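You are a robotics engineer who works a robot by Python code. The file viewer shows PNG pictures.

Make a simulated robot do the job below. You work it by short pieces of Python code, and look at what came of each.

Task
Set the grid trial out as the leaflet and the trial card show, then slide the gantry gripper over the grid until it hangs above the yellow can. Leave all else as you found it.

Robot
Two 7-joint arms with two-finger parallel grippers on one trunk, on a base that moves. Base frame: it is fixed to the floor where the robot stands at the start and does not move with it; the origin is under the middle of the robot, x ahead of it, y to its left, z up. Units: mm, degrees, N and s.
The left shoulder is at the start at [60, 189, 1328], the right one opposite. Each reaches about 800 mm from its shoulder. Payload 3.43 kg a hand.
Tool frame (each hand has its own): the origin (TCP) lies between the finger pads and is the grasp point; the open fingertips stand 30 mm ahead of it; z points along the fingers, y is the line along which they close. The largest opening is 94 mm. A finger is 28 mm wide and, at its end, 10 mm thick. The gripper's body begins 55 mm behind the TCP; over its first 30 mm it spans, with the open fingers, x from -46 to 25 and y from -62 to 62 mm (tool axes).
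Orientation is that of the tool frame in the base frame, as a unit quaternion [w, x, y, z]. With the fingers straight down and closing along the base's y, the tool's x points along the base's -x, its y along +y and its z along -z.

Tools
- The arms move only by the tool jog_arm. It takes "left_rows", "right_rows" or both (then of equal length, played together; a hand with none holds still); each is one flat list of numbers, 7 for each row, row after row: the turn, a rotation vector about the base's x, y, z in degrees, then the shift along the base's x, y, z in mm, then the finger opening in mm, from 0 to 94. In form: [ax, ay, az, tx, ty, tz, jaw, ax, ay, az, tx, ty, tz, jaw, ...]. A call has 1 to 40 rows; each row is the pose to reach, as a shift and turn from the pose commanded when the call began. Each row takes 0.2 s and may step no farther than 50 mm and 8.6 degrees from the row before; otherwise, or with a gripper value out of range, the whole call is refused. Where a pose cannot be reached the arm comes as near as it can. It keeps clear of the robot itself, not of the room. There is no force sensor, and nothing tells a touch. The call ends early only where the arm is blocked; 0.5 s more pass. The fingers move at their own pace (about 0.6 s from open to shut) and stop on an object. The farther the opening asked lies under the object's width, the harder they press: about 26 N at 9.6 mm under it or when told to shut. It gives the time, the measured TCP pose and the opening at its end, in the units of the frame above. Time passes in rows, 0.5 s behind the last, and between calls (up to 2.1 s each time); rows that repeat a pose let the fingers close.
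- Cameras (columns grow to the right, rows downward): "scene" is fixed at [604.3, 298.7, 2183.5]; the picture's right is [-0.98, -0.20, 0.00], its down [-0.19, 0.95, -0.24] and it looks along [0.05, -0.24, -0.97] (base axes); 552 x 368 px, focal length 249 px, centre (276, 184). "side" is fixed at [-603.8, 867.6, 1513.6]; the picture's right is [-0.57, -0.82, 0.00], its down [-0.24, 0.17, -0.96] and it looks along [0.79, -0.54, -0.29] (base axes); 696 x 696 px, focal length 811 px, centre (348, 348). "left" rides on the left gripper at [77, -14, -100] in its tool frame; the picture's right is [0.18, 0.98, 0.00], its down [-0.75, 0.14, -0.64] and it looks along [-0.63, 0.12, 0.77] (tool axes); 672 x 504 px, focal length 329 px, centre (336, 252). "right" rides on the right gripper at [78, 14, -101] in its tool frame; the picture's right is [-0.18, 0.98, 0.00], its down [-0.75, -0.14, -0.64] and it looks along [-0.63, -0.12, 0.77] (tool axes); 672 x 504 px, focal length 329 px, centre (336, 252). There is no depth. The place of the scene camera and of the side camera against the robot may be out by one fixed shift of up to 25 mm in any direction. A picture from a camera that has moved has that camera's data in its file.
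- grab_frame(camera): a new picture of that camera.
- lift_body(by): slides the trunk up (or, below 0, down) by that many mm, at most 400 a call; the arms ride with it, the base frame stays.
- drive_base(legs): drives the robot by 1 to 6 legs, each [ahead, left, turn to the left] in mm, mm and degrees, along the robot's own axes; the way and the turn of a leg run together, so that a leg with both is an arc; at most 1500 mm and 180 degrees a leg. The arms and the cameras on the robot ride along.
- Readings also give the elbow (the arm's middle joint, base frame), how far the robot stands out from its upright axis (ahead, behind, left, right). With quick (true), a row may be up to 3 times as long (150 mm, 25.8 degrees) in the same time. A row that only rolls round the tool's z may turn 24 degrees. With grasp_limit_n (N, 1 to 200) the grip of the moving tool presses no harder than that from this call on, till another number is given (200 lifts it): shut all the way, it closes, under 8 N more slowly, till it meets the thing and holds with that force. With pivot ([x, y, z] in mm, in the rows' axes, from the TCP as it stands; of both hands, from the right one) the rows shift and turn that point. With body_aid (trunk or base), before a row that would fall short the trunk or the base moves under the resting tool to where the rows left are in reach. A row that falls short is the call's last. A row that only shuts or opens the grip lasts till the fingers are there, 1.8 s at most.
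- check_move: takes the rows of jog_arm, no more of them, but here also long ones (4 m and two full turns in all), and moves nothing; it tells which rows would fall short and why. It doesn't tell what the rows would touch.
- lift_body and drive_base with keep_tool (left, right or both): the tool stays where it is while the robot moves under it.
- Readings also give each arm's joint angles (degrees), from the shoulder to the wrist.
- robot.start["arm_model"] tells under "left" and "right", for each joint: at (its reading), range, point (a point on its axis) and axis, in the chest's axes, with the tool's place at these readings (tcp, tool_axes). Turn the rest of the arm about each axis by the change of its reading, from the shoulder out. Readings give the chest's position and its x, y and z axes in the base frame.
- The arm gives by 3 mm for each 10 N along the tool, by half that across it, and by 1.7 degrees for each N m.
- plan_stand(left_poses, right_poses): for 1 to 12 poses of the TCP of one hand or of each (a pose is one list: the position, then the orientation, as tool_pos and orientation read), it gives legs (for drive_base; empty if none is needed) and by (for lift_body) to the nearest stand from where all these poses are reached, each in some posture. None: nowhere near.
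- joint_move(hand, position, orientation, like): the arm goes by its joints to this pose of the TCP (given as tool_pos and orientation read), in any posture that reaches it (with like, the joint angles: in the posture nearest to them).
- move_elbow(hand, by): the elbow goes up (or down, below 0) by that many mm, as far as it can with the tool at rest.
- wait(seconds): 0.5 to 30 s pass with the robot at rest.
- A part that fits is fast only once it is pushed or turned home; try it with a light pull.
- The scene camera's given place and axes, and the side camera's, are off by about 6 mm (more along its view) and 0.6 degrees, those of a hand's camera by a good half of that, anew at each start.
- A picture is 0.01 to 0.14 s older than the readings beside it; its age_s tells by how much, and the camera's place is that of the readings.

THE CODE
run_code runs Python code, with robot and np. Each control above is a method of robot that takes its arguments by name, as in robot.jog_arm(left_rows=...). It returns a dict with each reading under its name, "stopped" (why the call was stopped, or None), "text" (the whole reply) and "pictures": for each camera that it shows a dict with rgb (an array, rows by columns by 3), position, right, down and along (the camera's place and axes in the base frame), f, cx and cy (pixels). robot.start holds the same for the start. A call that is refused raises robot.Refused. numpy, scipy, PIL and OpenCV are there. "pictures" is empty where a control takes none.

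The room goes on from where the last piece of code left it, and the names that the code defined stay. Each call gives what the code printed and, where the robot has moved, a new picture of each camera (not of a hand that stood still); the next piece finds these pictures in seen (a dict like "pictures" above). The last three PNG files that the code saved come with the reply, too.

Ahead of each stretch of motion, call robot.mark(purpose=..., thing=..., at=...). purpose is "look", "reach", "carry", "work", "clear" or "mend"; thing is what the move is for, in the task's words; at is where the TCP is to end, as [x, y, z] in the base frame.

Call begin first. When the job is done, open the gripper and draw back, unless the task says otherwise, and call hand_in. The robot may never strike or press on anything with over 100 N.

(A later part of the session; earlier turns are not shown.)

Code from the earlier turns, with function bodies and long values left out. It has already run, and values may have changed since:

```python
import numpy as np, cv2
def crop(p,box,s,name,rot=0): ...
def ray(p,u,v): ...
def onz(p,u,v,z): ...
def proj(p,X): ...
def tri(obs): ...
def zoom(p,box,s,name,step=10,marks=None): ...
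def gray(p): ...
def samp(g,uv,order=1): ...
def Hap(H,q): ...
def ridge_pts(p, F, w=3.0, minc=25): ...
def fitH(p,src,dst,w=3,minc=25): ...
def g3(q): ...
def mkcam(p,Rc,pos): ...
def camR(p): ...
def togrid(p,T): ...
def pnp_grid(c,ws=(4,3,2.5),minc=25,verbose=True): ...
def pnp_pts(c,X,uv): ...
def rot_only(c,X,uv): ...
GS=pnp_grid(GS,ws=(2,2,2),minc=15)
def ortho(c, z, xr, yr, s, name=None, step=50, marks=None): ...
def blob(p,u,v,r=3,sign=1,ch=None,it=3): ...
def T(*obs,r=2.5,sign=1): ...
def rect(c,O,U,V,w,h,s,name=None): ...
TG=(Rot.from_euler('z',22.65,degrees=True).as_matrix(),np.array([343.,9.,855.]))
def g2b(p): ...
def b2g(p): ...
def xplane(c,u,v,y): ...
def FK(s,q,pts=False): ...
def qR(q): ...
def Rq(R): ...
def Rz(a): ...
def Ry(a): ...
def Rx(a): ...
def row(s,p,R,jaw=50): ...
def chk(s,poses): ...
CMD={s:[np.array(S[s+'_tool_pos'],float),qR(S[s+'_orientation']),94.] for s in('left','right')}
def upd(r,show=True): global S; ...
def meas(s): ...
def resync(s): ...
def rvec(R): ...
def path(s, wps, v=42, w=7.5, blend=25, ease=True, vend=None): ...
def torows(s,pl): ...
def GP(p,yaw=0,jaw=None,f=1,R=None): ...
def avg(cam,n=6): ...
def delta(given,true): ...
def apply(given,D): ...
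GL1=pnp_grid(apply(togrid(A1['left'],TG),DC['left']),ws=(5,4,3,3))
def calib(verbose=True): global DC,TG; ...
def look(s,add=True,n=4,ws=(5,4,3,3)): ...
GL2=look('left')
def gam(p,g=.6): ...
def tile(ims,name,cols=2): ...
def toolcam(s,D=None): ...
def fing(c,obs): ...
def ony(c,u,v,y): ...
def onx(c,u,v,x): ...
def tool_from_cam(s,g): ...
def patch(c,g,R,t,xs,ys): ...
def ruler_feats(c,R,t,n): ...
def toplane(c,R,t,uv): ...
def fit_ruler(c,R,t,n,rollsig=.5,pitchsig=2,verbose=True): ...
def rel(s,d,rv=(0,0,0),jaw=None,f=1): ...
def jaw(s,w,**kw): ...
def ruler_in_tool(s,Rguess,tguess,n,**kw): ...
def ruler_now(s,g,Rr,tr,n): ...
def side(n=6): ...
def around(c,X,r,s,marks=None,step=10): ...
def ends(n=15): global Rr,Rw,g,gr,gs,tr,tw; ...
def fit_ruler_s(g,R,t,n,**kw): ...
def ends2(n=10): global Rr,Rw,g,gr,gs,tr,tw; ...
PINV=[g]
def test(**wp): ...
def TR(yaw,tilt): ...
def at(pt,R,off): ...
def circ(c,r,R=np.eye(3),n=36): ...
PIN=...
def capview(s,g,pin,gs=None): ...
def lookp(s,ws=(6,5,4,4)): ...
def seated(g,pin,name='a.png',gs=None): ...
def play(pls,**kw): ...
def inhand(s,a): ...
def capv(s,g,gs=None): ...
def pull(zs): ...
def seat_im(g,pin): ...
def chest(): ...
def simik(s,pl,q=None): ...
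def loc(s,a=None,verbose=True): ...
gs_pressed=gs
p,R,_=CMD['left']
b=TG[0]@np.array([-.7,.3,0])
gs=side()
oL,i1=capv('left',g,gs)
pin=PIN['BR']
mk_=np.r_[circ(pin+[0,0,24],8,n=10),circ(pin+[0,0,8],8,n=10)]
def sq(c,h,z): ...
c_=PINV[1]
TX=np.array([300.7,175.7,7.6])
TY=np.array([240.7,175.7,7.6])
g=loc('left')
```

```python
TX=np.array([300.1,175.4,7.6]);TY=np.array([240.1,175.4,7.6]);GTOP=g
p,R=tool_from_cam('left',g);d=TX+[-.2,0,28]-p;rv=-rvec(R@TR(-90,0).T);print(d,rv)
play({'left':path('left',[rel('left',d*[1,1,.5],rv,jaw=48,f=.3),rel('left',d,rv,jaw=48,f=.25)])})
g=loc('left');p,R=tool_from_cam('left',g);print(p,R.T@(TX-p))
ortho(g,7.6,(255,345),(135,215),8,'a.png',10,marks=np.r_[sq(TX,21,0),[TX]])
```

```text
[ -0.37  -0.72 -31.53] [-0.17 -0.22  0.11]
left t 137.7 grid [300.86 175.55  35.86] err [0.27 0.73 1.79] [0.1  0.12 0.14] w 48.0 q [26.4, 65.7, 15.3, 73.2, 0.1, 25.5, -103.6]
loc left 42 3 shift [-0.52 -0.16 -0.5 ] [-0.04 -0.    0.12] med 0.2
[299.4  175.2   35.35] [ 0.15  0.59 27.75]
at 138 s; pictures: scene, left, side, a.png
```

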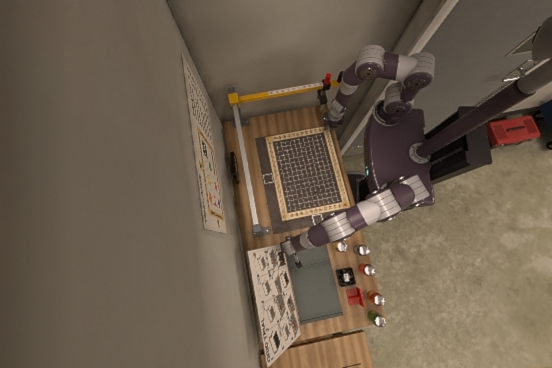

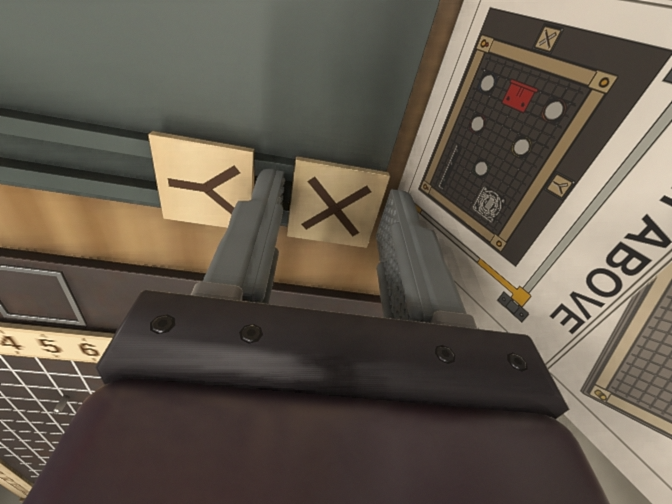

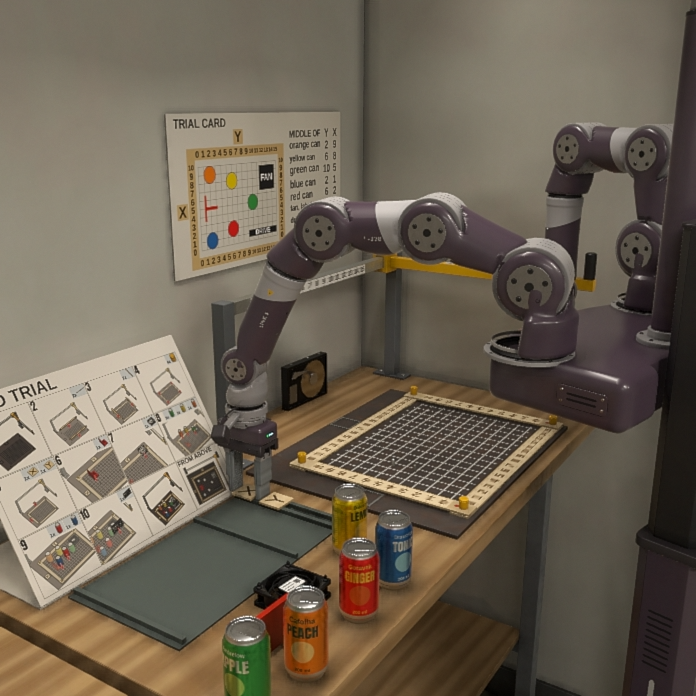

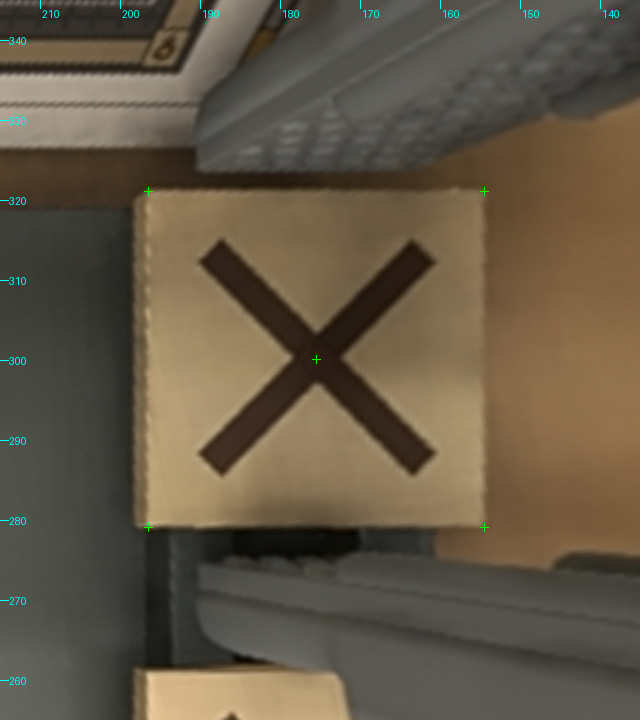

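```python
tile_off=R.T@(TX-p)*[1,0,1]
jaw('left',28)
SX=np.array([127,74.4,0]);SY=np.array([338,-190.5,0])
robot.mark(purpose='carry',thing='X tile',at=g2b(SX+[0,0,33]).tolist())
play({'left':path('left',[rel('left',[-2,0,22],f=.4),GP([215,130,68],-90,28),GP(SX+[4,3,55],-90,28),GP(SX+[0,0,42],-90,28,.4)],blend=25)})
g=loc('left');p,R=tool_from_cam('left',g);tc=p+R@tile_off;print(p,tc,rvec(R@TR(-90,0).T))
tile([ortho(g,tc[2],(90,165),(35,115),7,None,10,marks=np.r_[sq(tc,21,0),[tc]]),ortho(g,1.4,(90,165),(35,115),7,None,10,marks=np.r_[sq(SX,25,0)]),ortho(GTOP,1.4,(90,165),(35,115),7,None,10,marks=np.r_[sq(SX,25,0),sq(SX,22,0)])],'a.png',3)
```

```text
left t 138.4 grid [300.99 175.6   35.66] err [0.37 0.83 1.59] [0.1  0.12 0.14] w 40.9 q [26.4, 65.8, 15.3, 73.1, 0.0, 25.5, -103.6]
left t 140.6 grid [126.18  74.12  41.37] err [-0.65 -0.58 -0.63] [-0.07 -0.09  0.25] w 40.9 q [14.3, 44.5, 36.3, 107.4, 0.2, -8.4, -91.6]
loc left 11 22 shift [-0.23 -0.5  -0.91] [ 0.02  0.03 -0.07] med 0.59
[125.62  73.79  39.76] [125.7   73.93  12.01] [-0.02 -0.17  0.36]
at 141 s; pictures: scene, left, side, a.png
```

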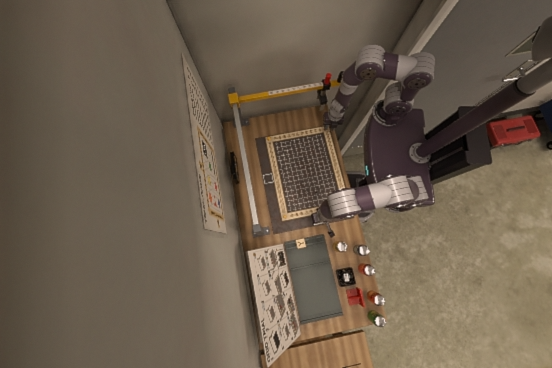

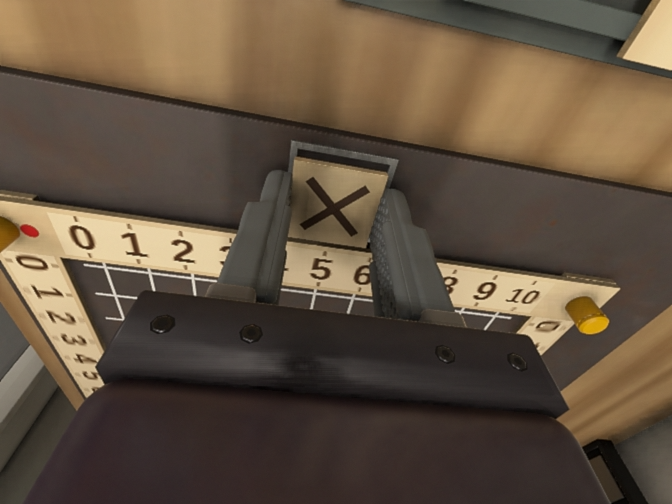

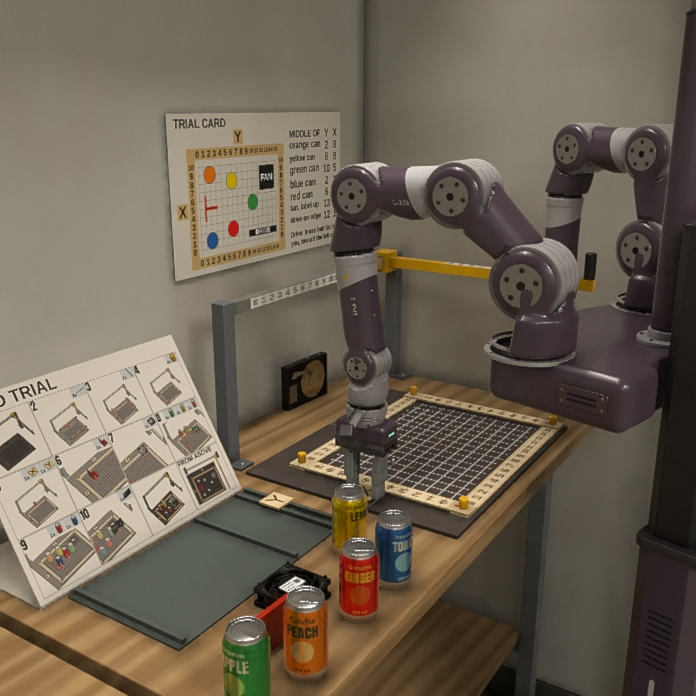

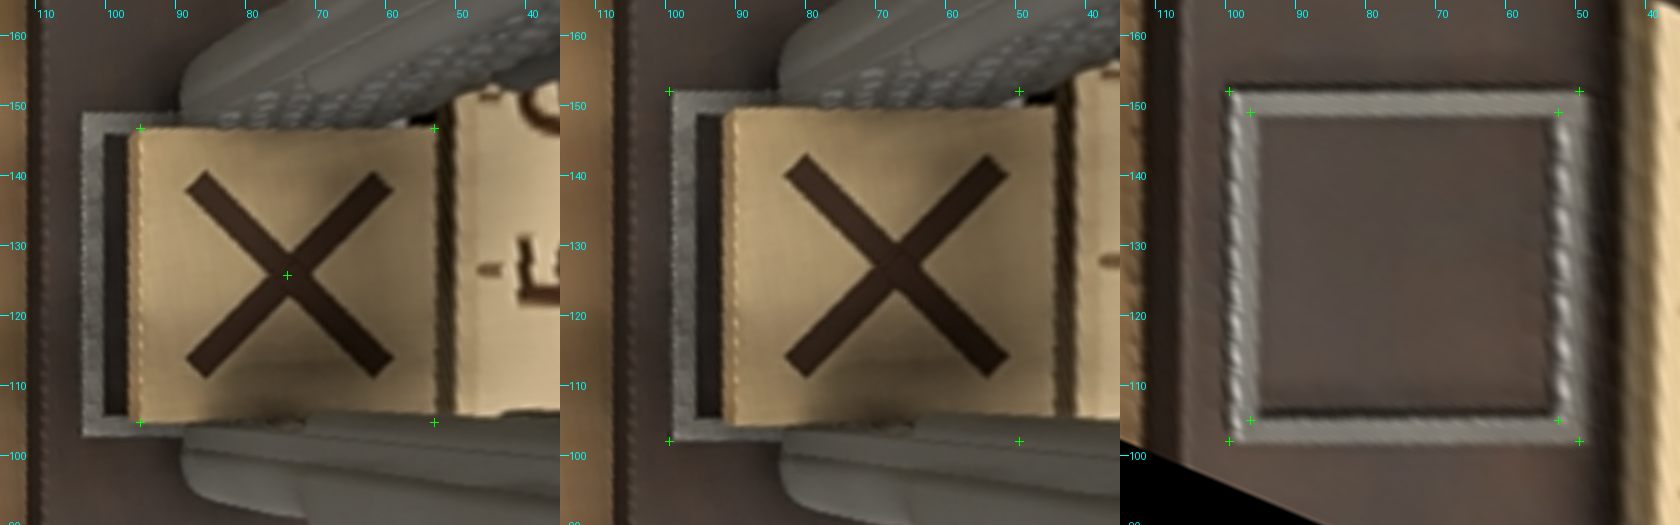

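```python
play({'left':path('left',[rel('left',[1.3,.15,-2],[0,0,-.3],f=.05),rel('left',[1.3,.15,-6.3],[0,0,-.3],f=.08)])})
g=loc('left');p,R=tool_from_cam('left',g);tc=p+R@tile_off;print(p,tc,rvec(R@TR(-90,0).T))
```

```text
left t 141.8 grid [127.25  72.8   36.17] err [-0.29 -2.02  0.47] [ 0.09 -0.06  0.14] w 40.9 q [14.1, 45.4, 36.3, 106.6, 0.1, -8.4, -91.9]
loc left 8 22 shift [-0.45  0.09 -0.81] [-0.06 -0.09  0.03] med 0.66
[126.51  72.85  35.81] [126.57  73.01   8.06] [ 0.02 -0.12 -0.17]
at 142 s; pictures: scene, left, side
```

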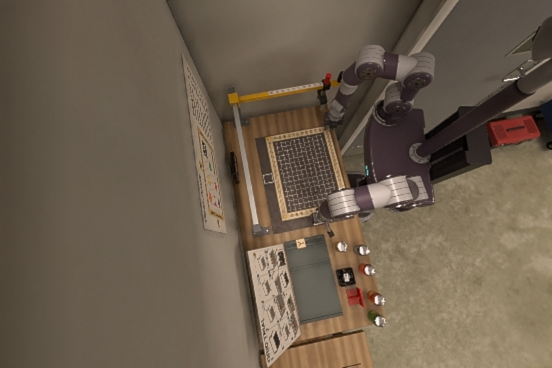

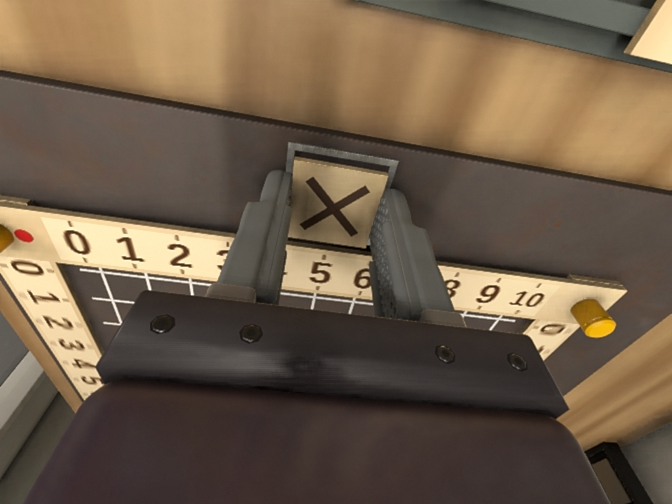

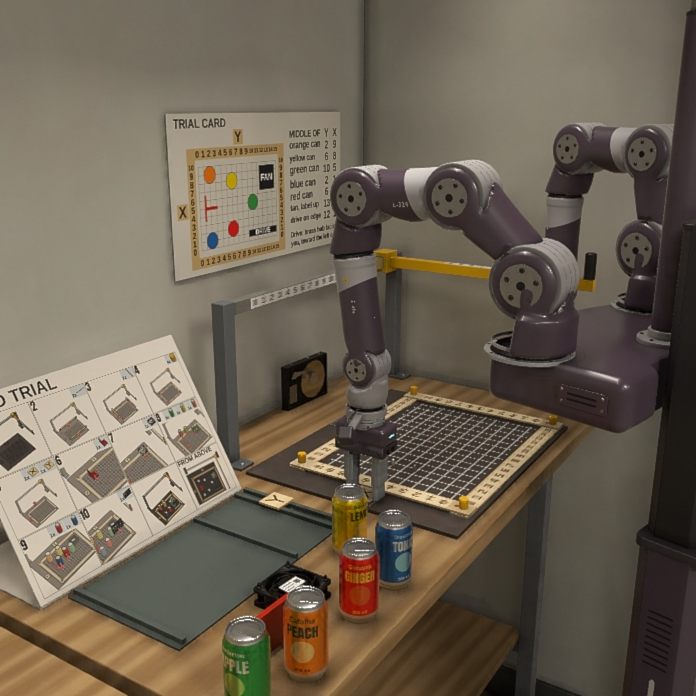

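```python
play({'left':path('left',[rel('left',[.3,.9,-1.2],f=.04),rel('left',[.3,.9,-2.5],f=.05)])})
g=loc('left');p,R=tool_from_cam('left',g);tc=p+R@tile_off;print(p,tc,rvec(R@TR(-90,0).T))
ortho(g,1.4,(90,165),(35,115),9,'a.png',10,marks=np.r_[sq([127,74.05],21.65,0)])
```

```text
left t 142.7 grid [127.31  73.97  36.37] err [-0.62 -1.87  3.17] [ 0.09 -0.06  0.14] w 40.9 q [14.4, 45.7, 36.3, 106.3, 0.2, -8.5, -92.2]
loc left 7 23 shift [-0.28  0.48 -1.66] [-0.07  0.01 -0.01] med 0.62
[126.59  74.22  34.24] [126.65  74.39   6.49] [ 0.04 -0.13 -0.14]
at 143 s; pictures: scene, side, a.png
```

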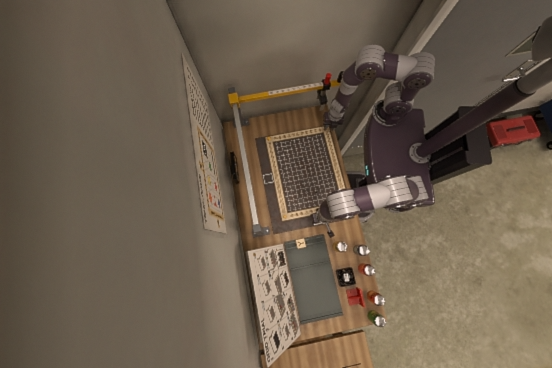

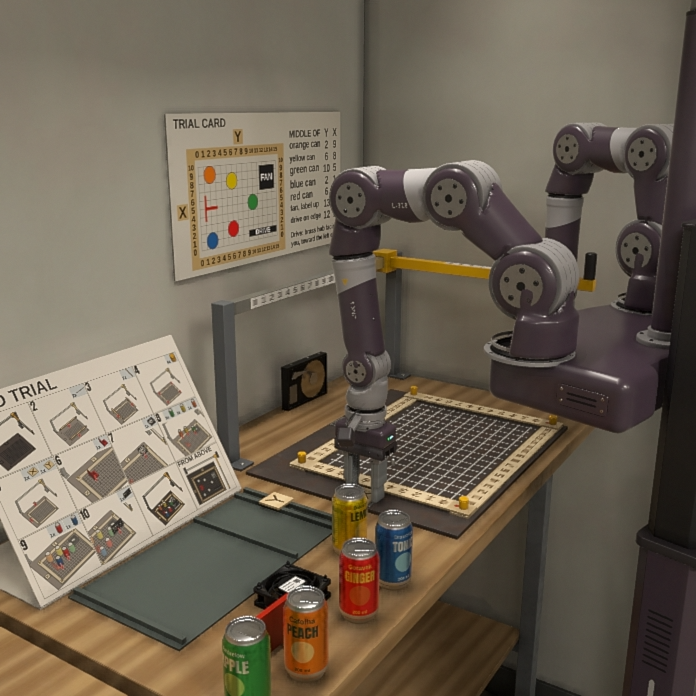

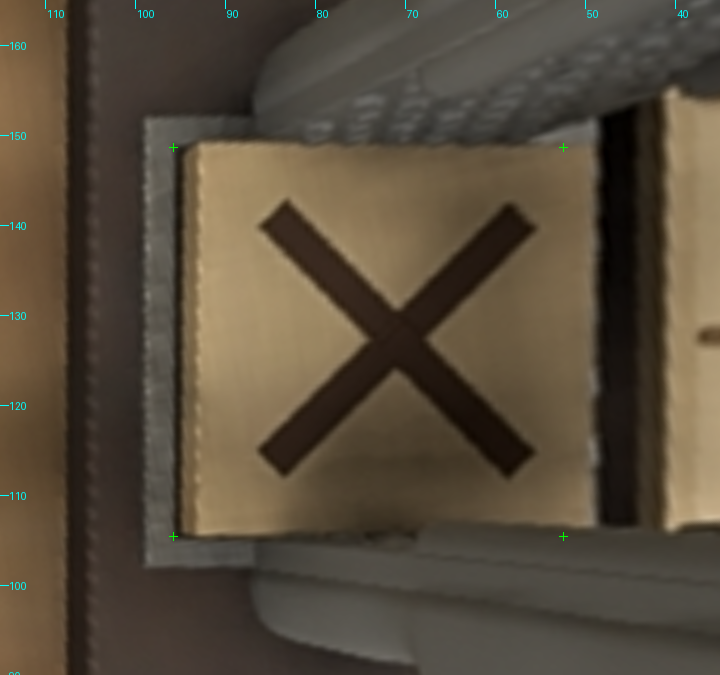

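```python
robot.mark(purpose='clear',thing='X tile',at=g2b(SX+[0,0,60]).tolist())
jaw('left',50)
g=loc('left');gs=side()
tile([ortho(g,4,(90,165),(35,115),9,None,10,marks=np.r_[sq([127,74.05],21,0),[[127,74.05,0]]]),around(g,[127,74,2],70,5,np.r_[sq([127,74.05],21,4)])],'a.png')
```

```text
left t 143.3 grid [127.16  74.14  36.27] err [-0.82 -1.77  3.07] [-0.    0.    0.14] w 50.2 q [14.4, 45.7, 36.3, 106.3, 0.2, -8.5, -92.3]
loc left 6 23 shift [-0.39  0.53 -1.67] [-0.08 -0.01 -0.01] med 0.52
at 143 s; pictures: scene, left, side, a.png
```

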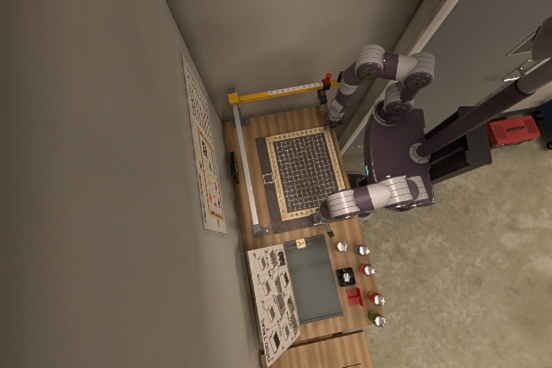

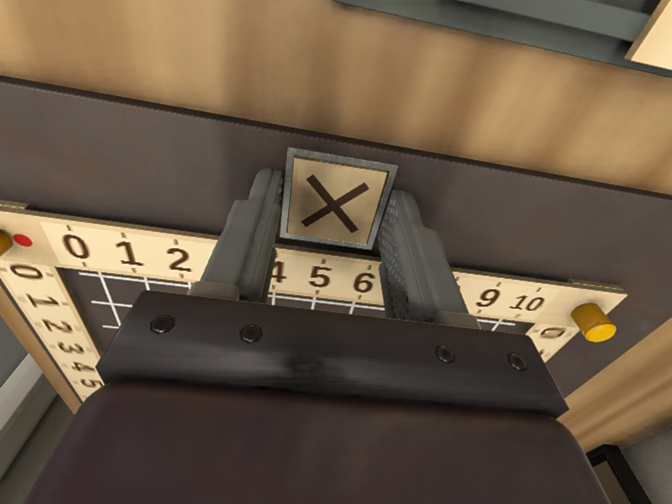

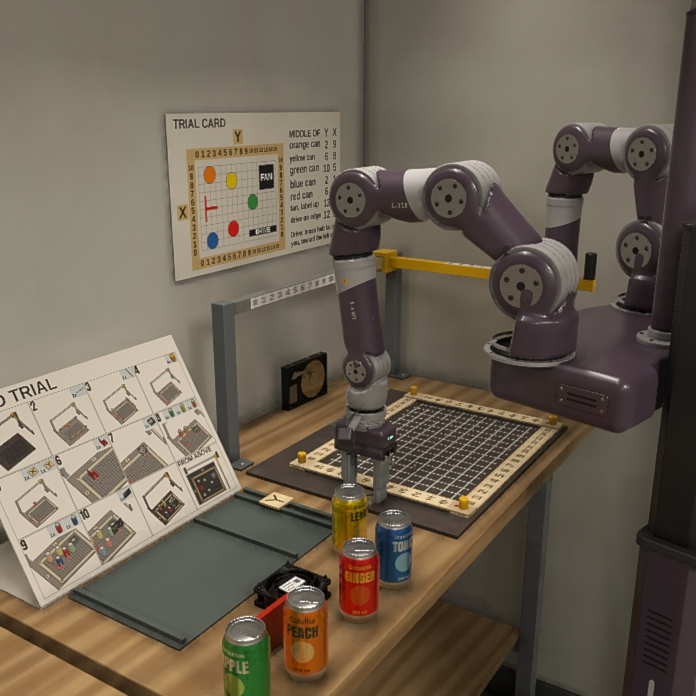

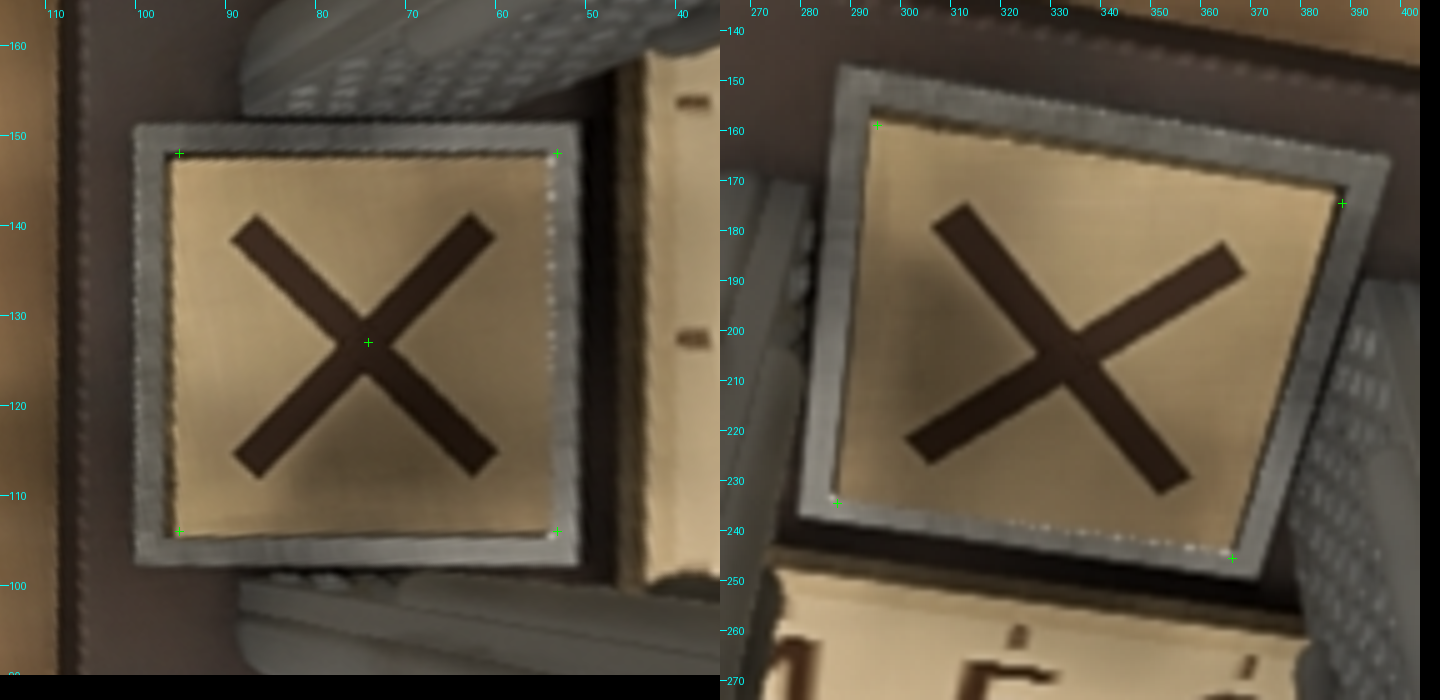

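```python
def press_tile(s,up,down):
    p,R,j=CMD[s]
    play({s:[(p+[0,0,z],R,w) for z,w in((up*.7,j),(up,j),(up,20),(up,20),(up*.5,20),(0,20),(down,20))]})
robot.mark(purpose='work',thing='X tile',at=g2b(SX+[0,0,36]).tolist())
press_tile('left',8,-.8)
g=loc('left');p,R=tool_from_cam('left',g);print(p)
robot.mark(purpose='reach',thing='Y tile',at=g2b(TY+[0,0,28]).tolist())
play({'left':path('left',[rel('left',[0,0,28],jaw=30,f=.6),GP([200,135,80],-40,50),GP(TY+[0,0,52],0,52,.7)],blend=25)})
g=look('left',add=False);print(tool_from_cam('left',g)[0])
ortho(g,7.6,(205,285),(135,215),8,'a.png',10,marks=np.r_[sq(TY,21,0),[TY]])
```

```text
left t 145.4 grid [127.79  76.91  35.87] err [-1.32  1.03  3.47] [ 0.09 -0.06  0.14] w 19.9 q [14.7, 45.7, 36.3, 106.2, 0.2, -8.3, -92.6]
loc left 3 22 shift [ 0.32 -0.25 -1.09] [-0.03 -0.05  0.01] med 0.46
[126.71  75.89  34.18]
left t 149.4 grid [239.99 175.81  61.96] err [-0.26  0.33  2.36] [-0.25  0.07 -0.  ] w 51.5 q [28.6, 55.3, 17.6, 91.4, 0.4, 15.8, -16.4]
[238.69 176.75  60.93]
at 149 s; pictures: scene, left, side, a.png
```

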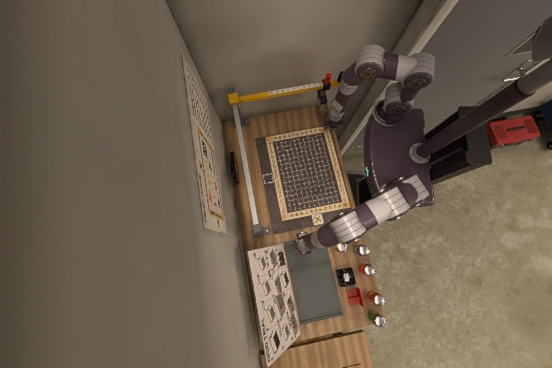

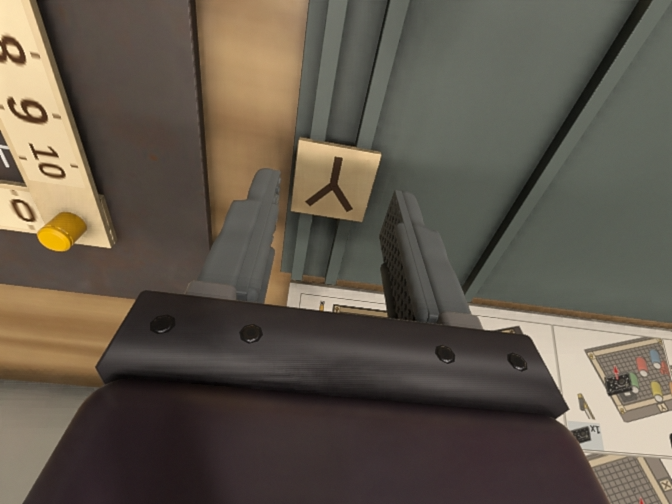

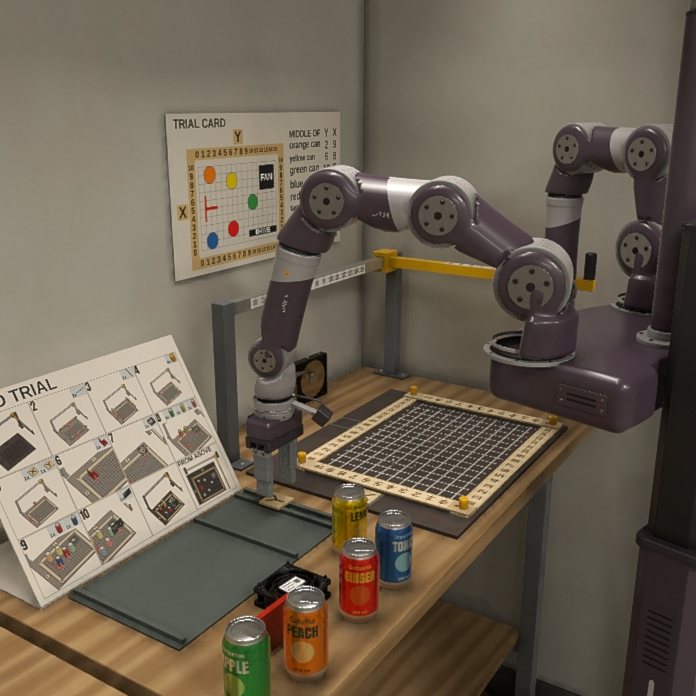

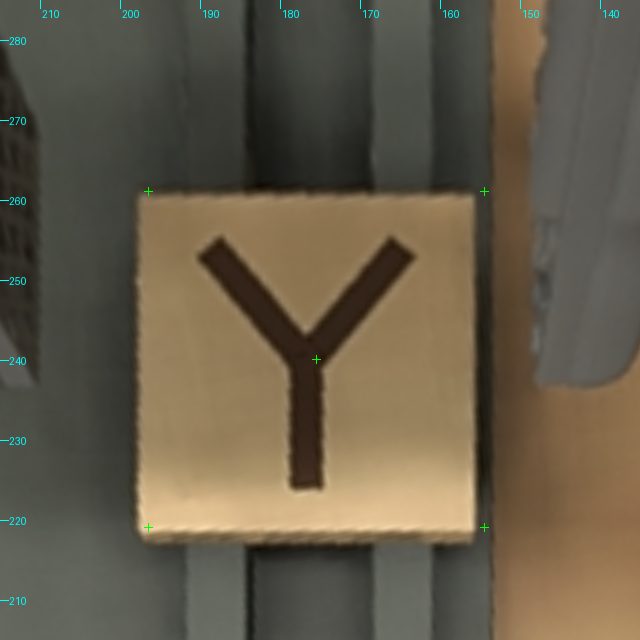

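```python
g=loc('left');p,R=tool_from_cam('left',g);print(p)
d=TY+[0,0,28.0]-p;rv=-rvec(R@TR(0,0).T);print(d,rv)
play({'left':path('left',[rel('left',d*[1,1,.5],rv,f=.3),rel('left',d,rv,f=.25)])})
g=loc('left');p,R=tool_from_cam('left',g);print(p,R.T@(TY-p))
ortho(g,7.6,(205,285),(135,215),8,'a.png',10,marks=np.r_[sq(TY,21,0),[TY]])
```

```text
loc left 0 5 shift [ 0.2  -0.9   0.18] [-0.04 -0.03 -0.05] med 0.27
[238.95 175.7   61.14]
[  1.15  -0.3  -25.54] [ 0.19 -0.22 -0.07]
left t 150.8 grid [240.82 173.93  35.36] err [ 0.06 -1.24  1.31] [ 0.01 -0.05  0.07] w 51.5 q [28.4, 59.5, 18.2, 88.3, -0.5, 13.5, -15.4]
loc left 0 1 shift [ 0.1  -0.18  0.24] [-0.01 -0.01 -0.  ] med 0.04
[240.19 175.11  34.35] [ 0.18  0.23 26.75]
at 151 s; pictures: scene, left, side, a.png
```

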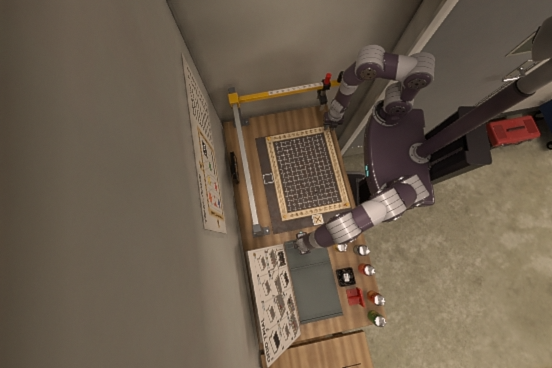

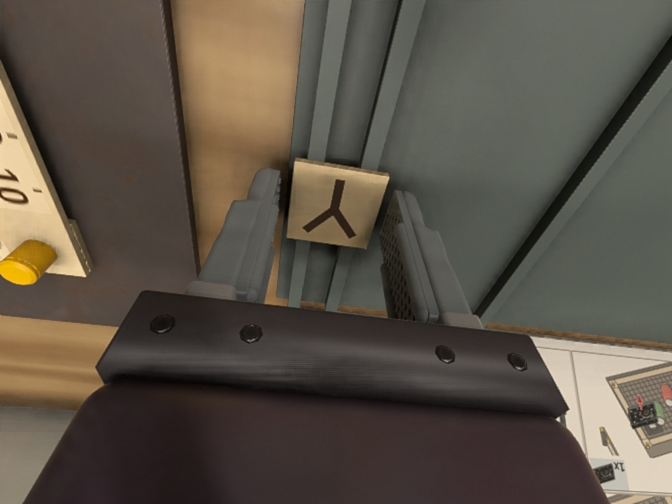

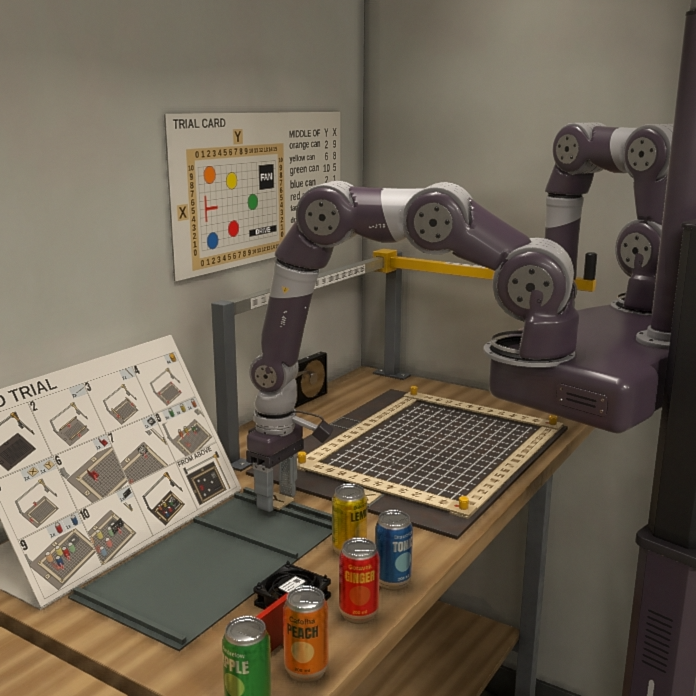

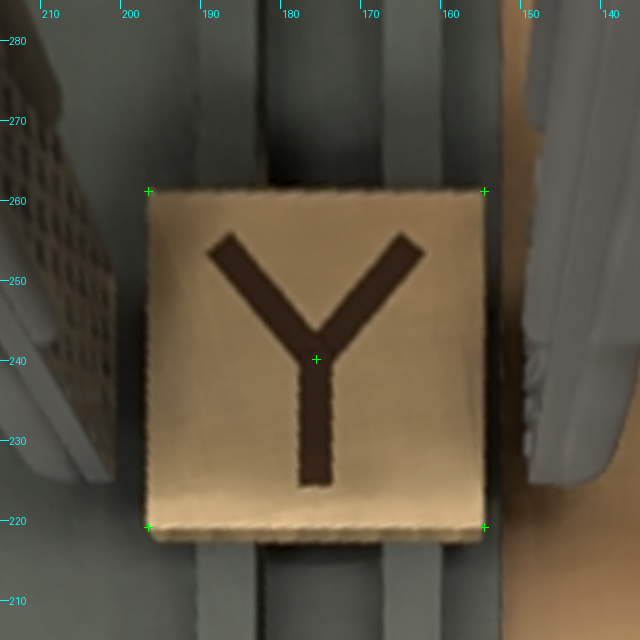

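```python
p_,R_,_=CMD['left']
play({'left':[(p_+[0,0,1.5],R_,50),(p_+[0,0,1.5],R_,45),(p_+[0,0,1.5],R_,28),(p_+[0,0,1.5],R_,28)]},check=False)
g=loc('left');p,R=tool_from_cam('left',g);tile_off=R.T@(TY-p)*[1,0,1];print(tile_off)
robot.mark(purpose='carry',thing='Y tile',at=g2b(SY+[0,0,32]).tolist())
play({'left':path('left',[rel('left',[0,-3,25],f=.5),GP([240,20,75],0,28),GP([325,-165,65],0,28),GP(SY+[0,0,42],0,28,.5)],blend=25)})
g=loc('left');p,R=tool_from_cam('left',g);tc=p+R@tile_off;print(p,tc,rvec(R@TR(0,0).T))
tile([ortho(g,tc[2],(295,375),(-230,-150),7,None,10,marks=np.r_[sq(tc,21,0),[tc]]),ortho(g,1.4,(295,375),(-230,-150),7,None,10,marks=np.r_[sq(SY,25,0),sq(SY,21.65,0)])],'a.png',2)
```

```text
left t 151.9 grid [242.11 174.91  35.56] err [0.86 0.16 0.01] [-0.02  0.06  0.07] w 41.1 q [28.3, 59.4, 18.2, 88.4, -0.5, 13.7, -15.3]
loc left 0 2 shift [-0.48  0.36 -0.97] [ 0.02  0.02 -0.01] med 0.11
[ 0.16  0.   27.55]
left t 155.7 grid [ 336.89 -189.15   42.27] err [-1.55  0.81  0.27] [ 0.13 -0.09  0.11] w 41.1 q [-15.5, 85.5, 0.4, 46.5, -0.2, 47.4, 28.2]
loc left 5 18 shift [ 0.78 -1.23 -0.69] [-0.    0.27 -0.05] med 0.38
[ 335.27 -190.31   40.05] [ 335.05 -190.25   12.49] [0.12 0.13 0.08]
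at 156 s; pictures: scene, left, side, a.png
```

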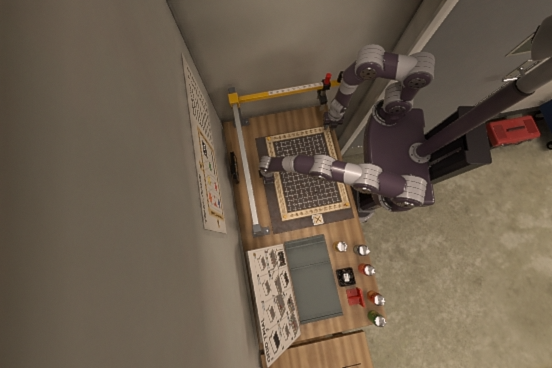

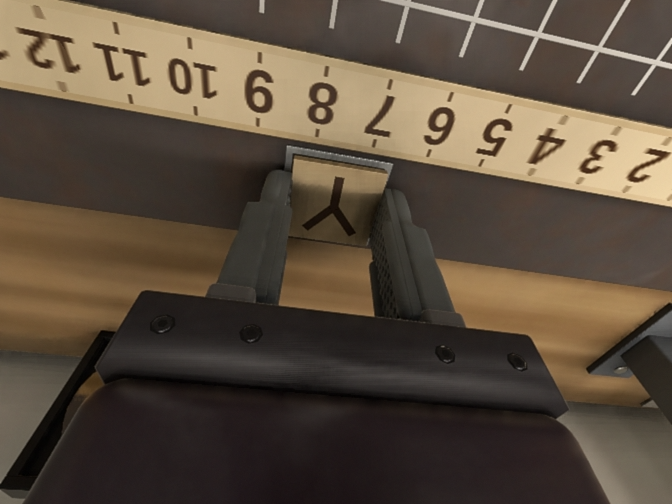

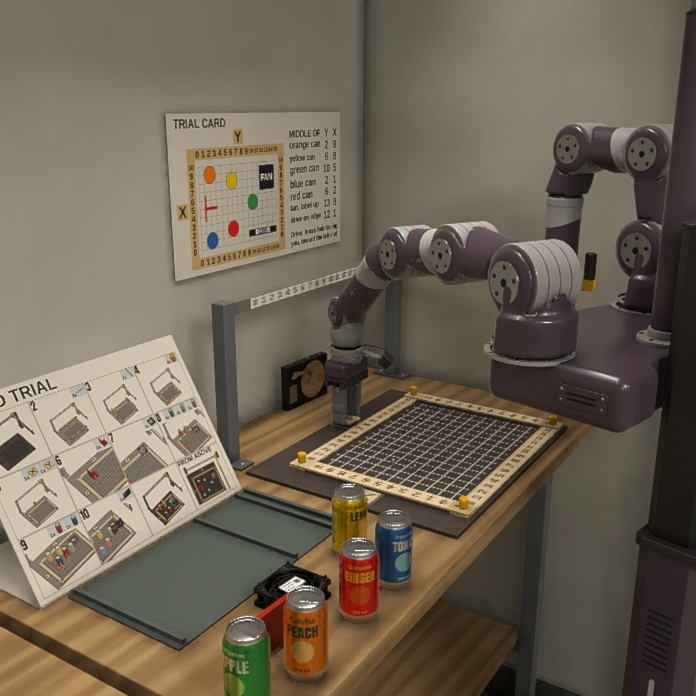

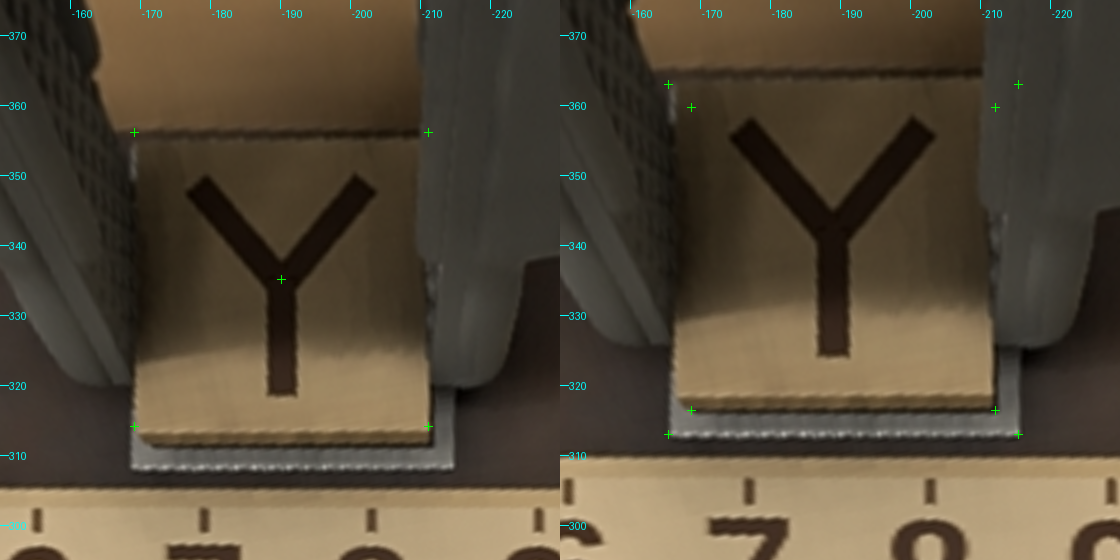

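```python
tile_off=np.array([.5,0,28.1]);SY=np.array([337.9,-190.6,0])
play({'left':path('left',[rel('left',[3.1,-.35,-2.5],f=.08),rel('left',[3.1,-.35,-5.2],f=.06)])})
g=loc('left');p,R=tool_from_cam('left',g);tc=p+R@tile_off;print(p,tc,rvec(R@TR(0,0).T))
tile([ortho(g,tc[2],(295,375),(-230,-150),7,None,10,marks=np.r_[sq(tc,21,0),[tc]]),ortho(g,1.4,(295,375),(-230,-150),7,None,10,marks=np.r_[sq(SY,25,0),sq(SY,21.65,0)])],'a.png',2)
```

```text
left t 156.9 grid [ 340.98 -190.76   37.77] err [-0.14  0.03  0.97] [0.22 0.05 0.11] w 41.1 q [-15.3, 88.2, -1.0, 43.2, -0.2, 49.5, 28.1]
loc left 3 19 shift [-0.29  0.38  0.38] [-0.02 -0.01  0.03] med 0.16
[ 340.15 -191.1    36.93] [ 339.72 -191.03    8.83] [ 0.16 -0.15  0.1 ]
at 157 s; pictures: scene, left, side, a.png
```

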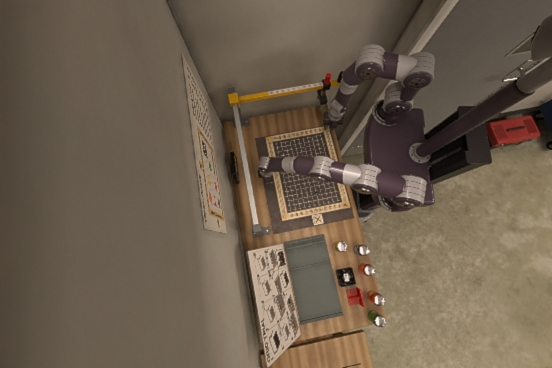

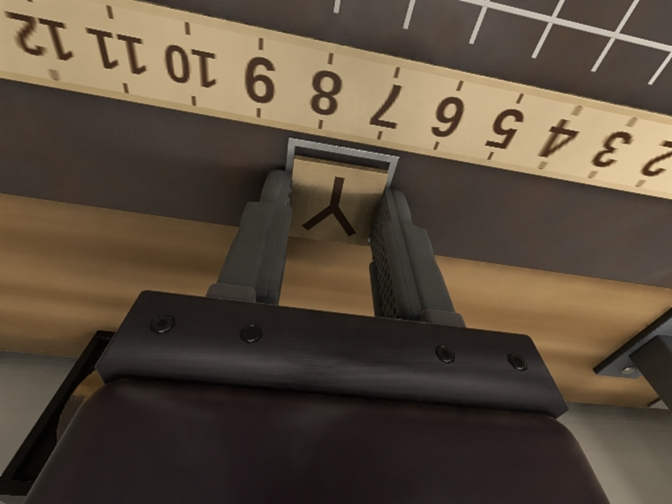

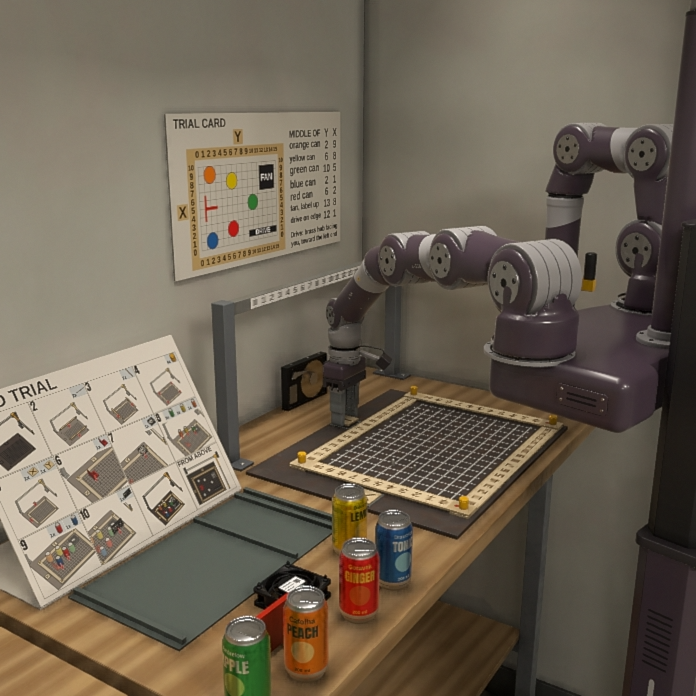

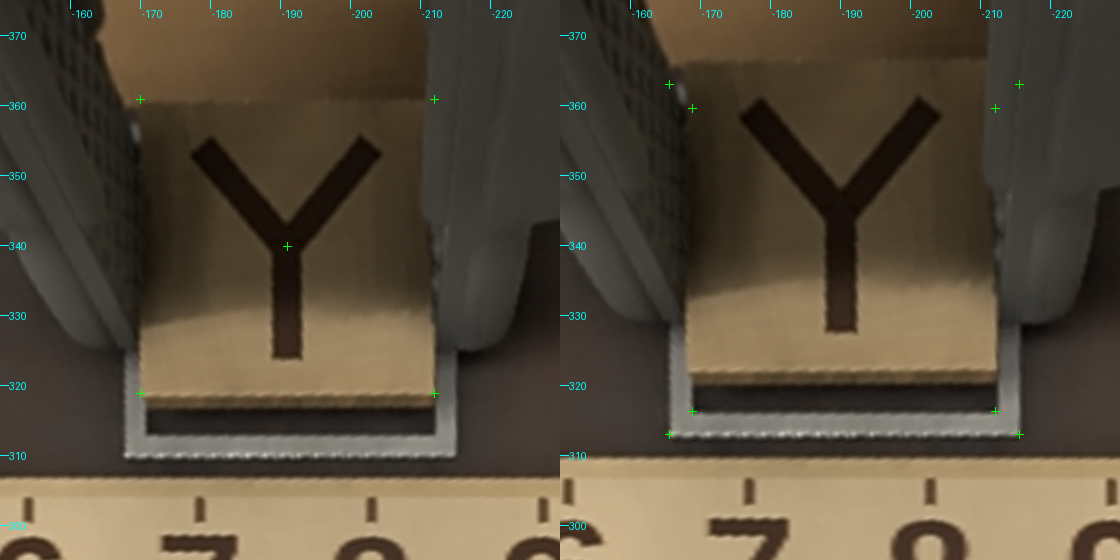

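```python
play({'left':path('left',[rel('left',[-1.6,.4,-1.2],f=.04),rel('left',[-1.6,.4,-2.6],f=.05)])})
g=loc('left');p,R=tool_from_cam('left',g);tc=p+R@tile_off;print(p,tc,rvec(R@TR(0,0).T))
```

```text
left t 157.9 grid [ 339.6  -189.42   35.57] err [-0.31  0.99  1.37] [0.22 0.05 0.11] w 41.1 q [-15.3, 88.1, -0.6, 43.6, -0.2, 48.8, 28.1]
loc left 3 20 shift [-0.68  0.13  0.24] [ 0.01 -0.02  0.04] med 0.23
[ 338.65 -190.02   34.05] [ 338.17 -189.96    5.95] [ 0.14 -0.04  0.1 ]
at 158 s; pictures: scene, side
```

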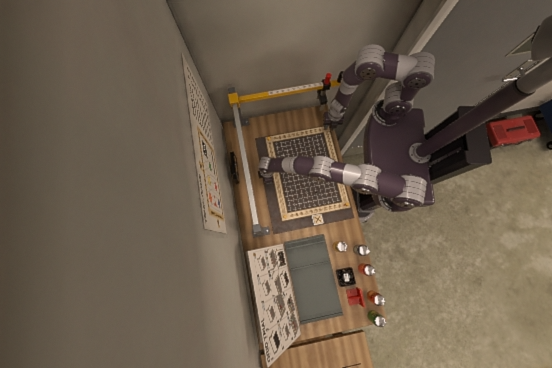

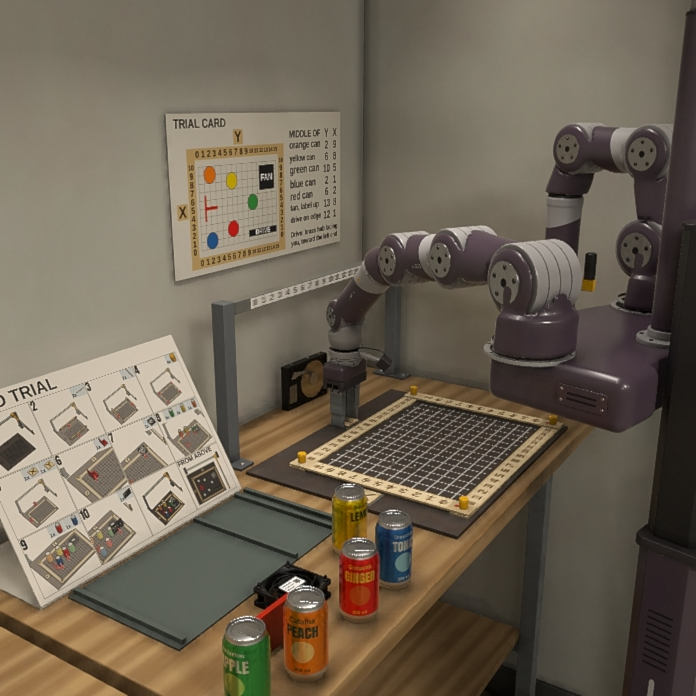

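```python
robot.mark(purpose='work',thing='Y tile',at=g2b(SY+[0,0,32]).tolist())
play({'left':path('left',[rel('left',[-.2,-.5,-.4],f=.02),rel('left',[-.2,-.5,-4.6],f=.05)])})
g=loc('left');p,R=tool_from_cam('left',g);tc=p+R@tile_off;print(p,tc,rvec(R@TR(0,0).T))
ortho(g,4,(295,375),(-230,-150),8,'a.png',10,marks=np.r_[sq(SY,21,0),[SY]])
```

```text
left t 159.0 grid [ 338.8  -190.28   33.37] err [-0.72  0.42  3.77] [-0.  0. -0.] w 41.0 q [-15.3, 88.7, -0.9, 42.9, -0.1, 49.2, 27.9]
loc left 3 20 shift [-0.49  0.07 -0.93] [-0.01  0.    0.  ] med 0.15
[ 338.51 -190.51   32.53] [ 338.03 -190.49    4.43] [ 0.05 -0.02  0.04]
at 159 s; pictures: scene, side, a.png
```

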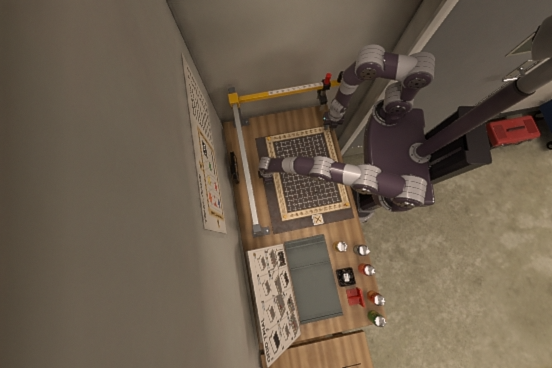

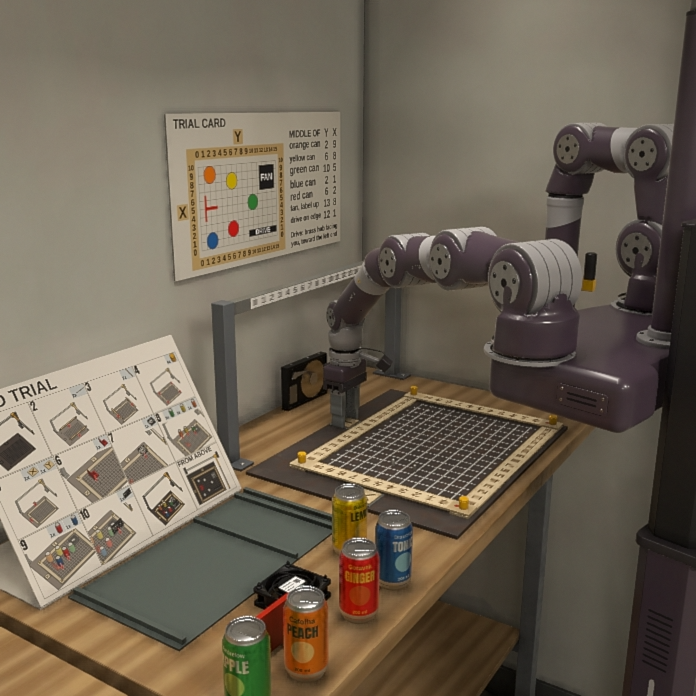

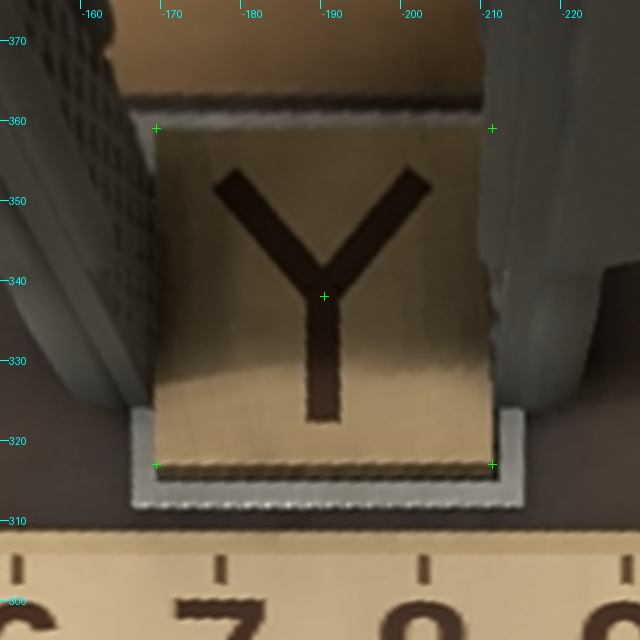

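```python
p_,R_,_=CMD['left']
play({'left':[(p_+[0,0,z],R_,36) for z in(1.5,2.8,3,3,4,5,5.5)]},grasp_limit_n=2)
g=loc('left');p,R=tool_from_cam('left',g);tc=p+R@tile_off;print(p,tc)
ortho(g,4,(295,375),(-230,-150),8,'a.png',10,marks=np.r_[sq(SY,21,0),[SY]])
```

```text
left t 160.7 grid [ 339.38 -190.96   35.87] err [0.08 0.02 0.77] [ 0.09  0.14 -0.  ] w 41.7 q [-15.3, 88.1, -0.7, 43.4, 0.0, 49.2, 27.9]
loc left 3 20 shift [-0.49 -0.69  0.48] [-0.02 -0.02  0.03] med 0.14
[ 338.73 -191.13   35.13] [ 338.17 -191.1     7.03]
at 161 s; pictures: scene, side, a.png
```

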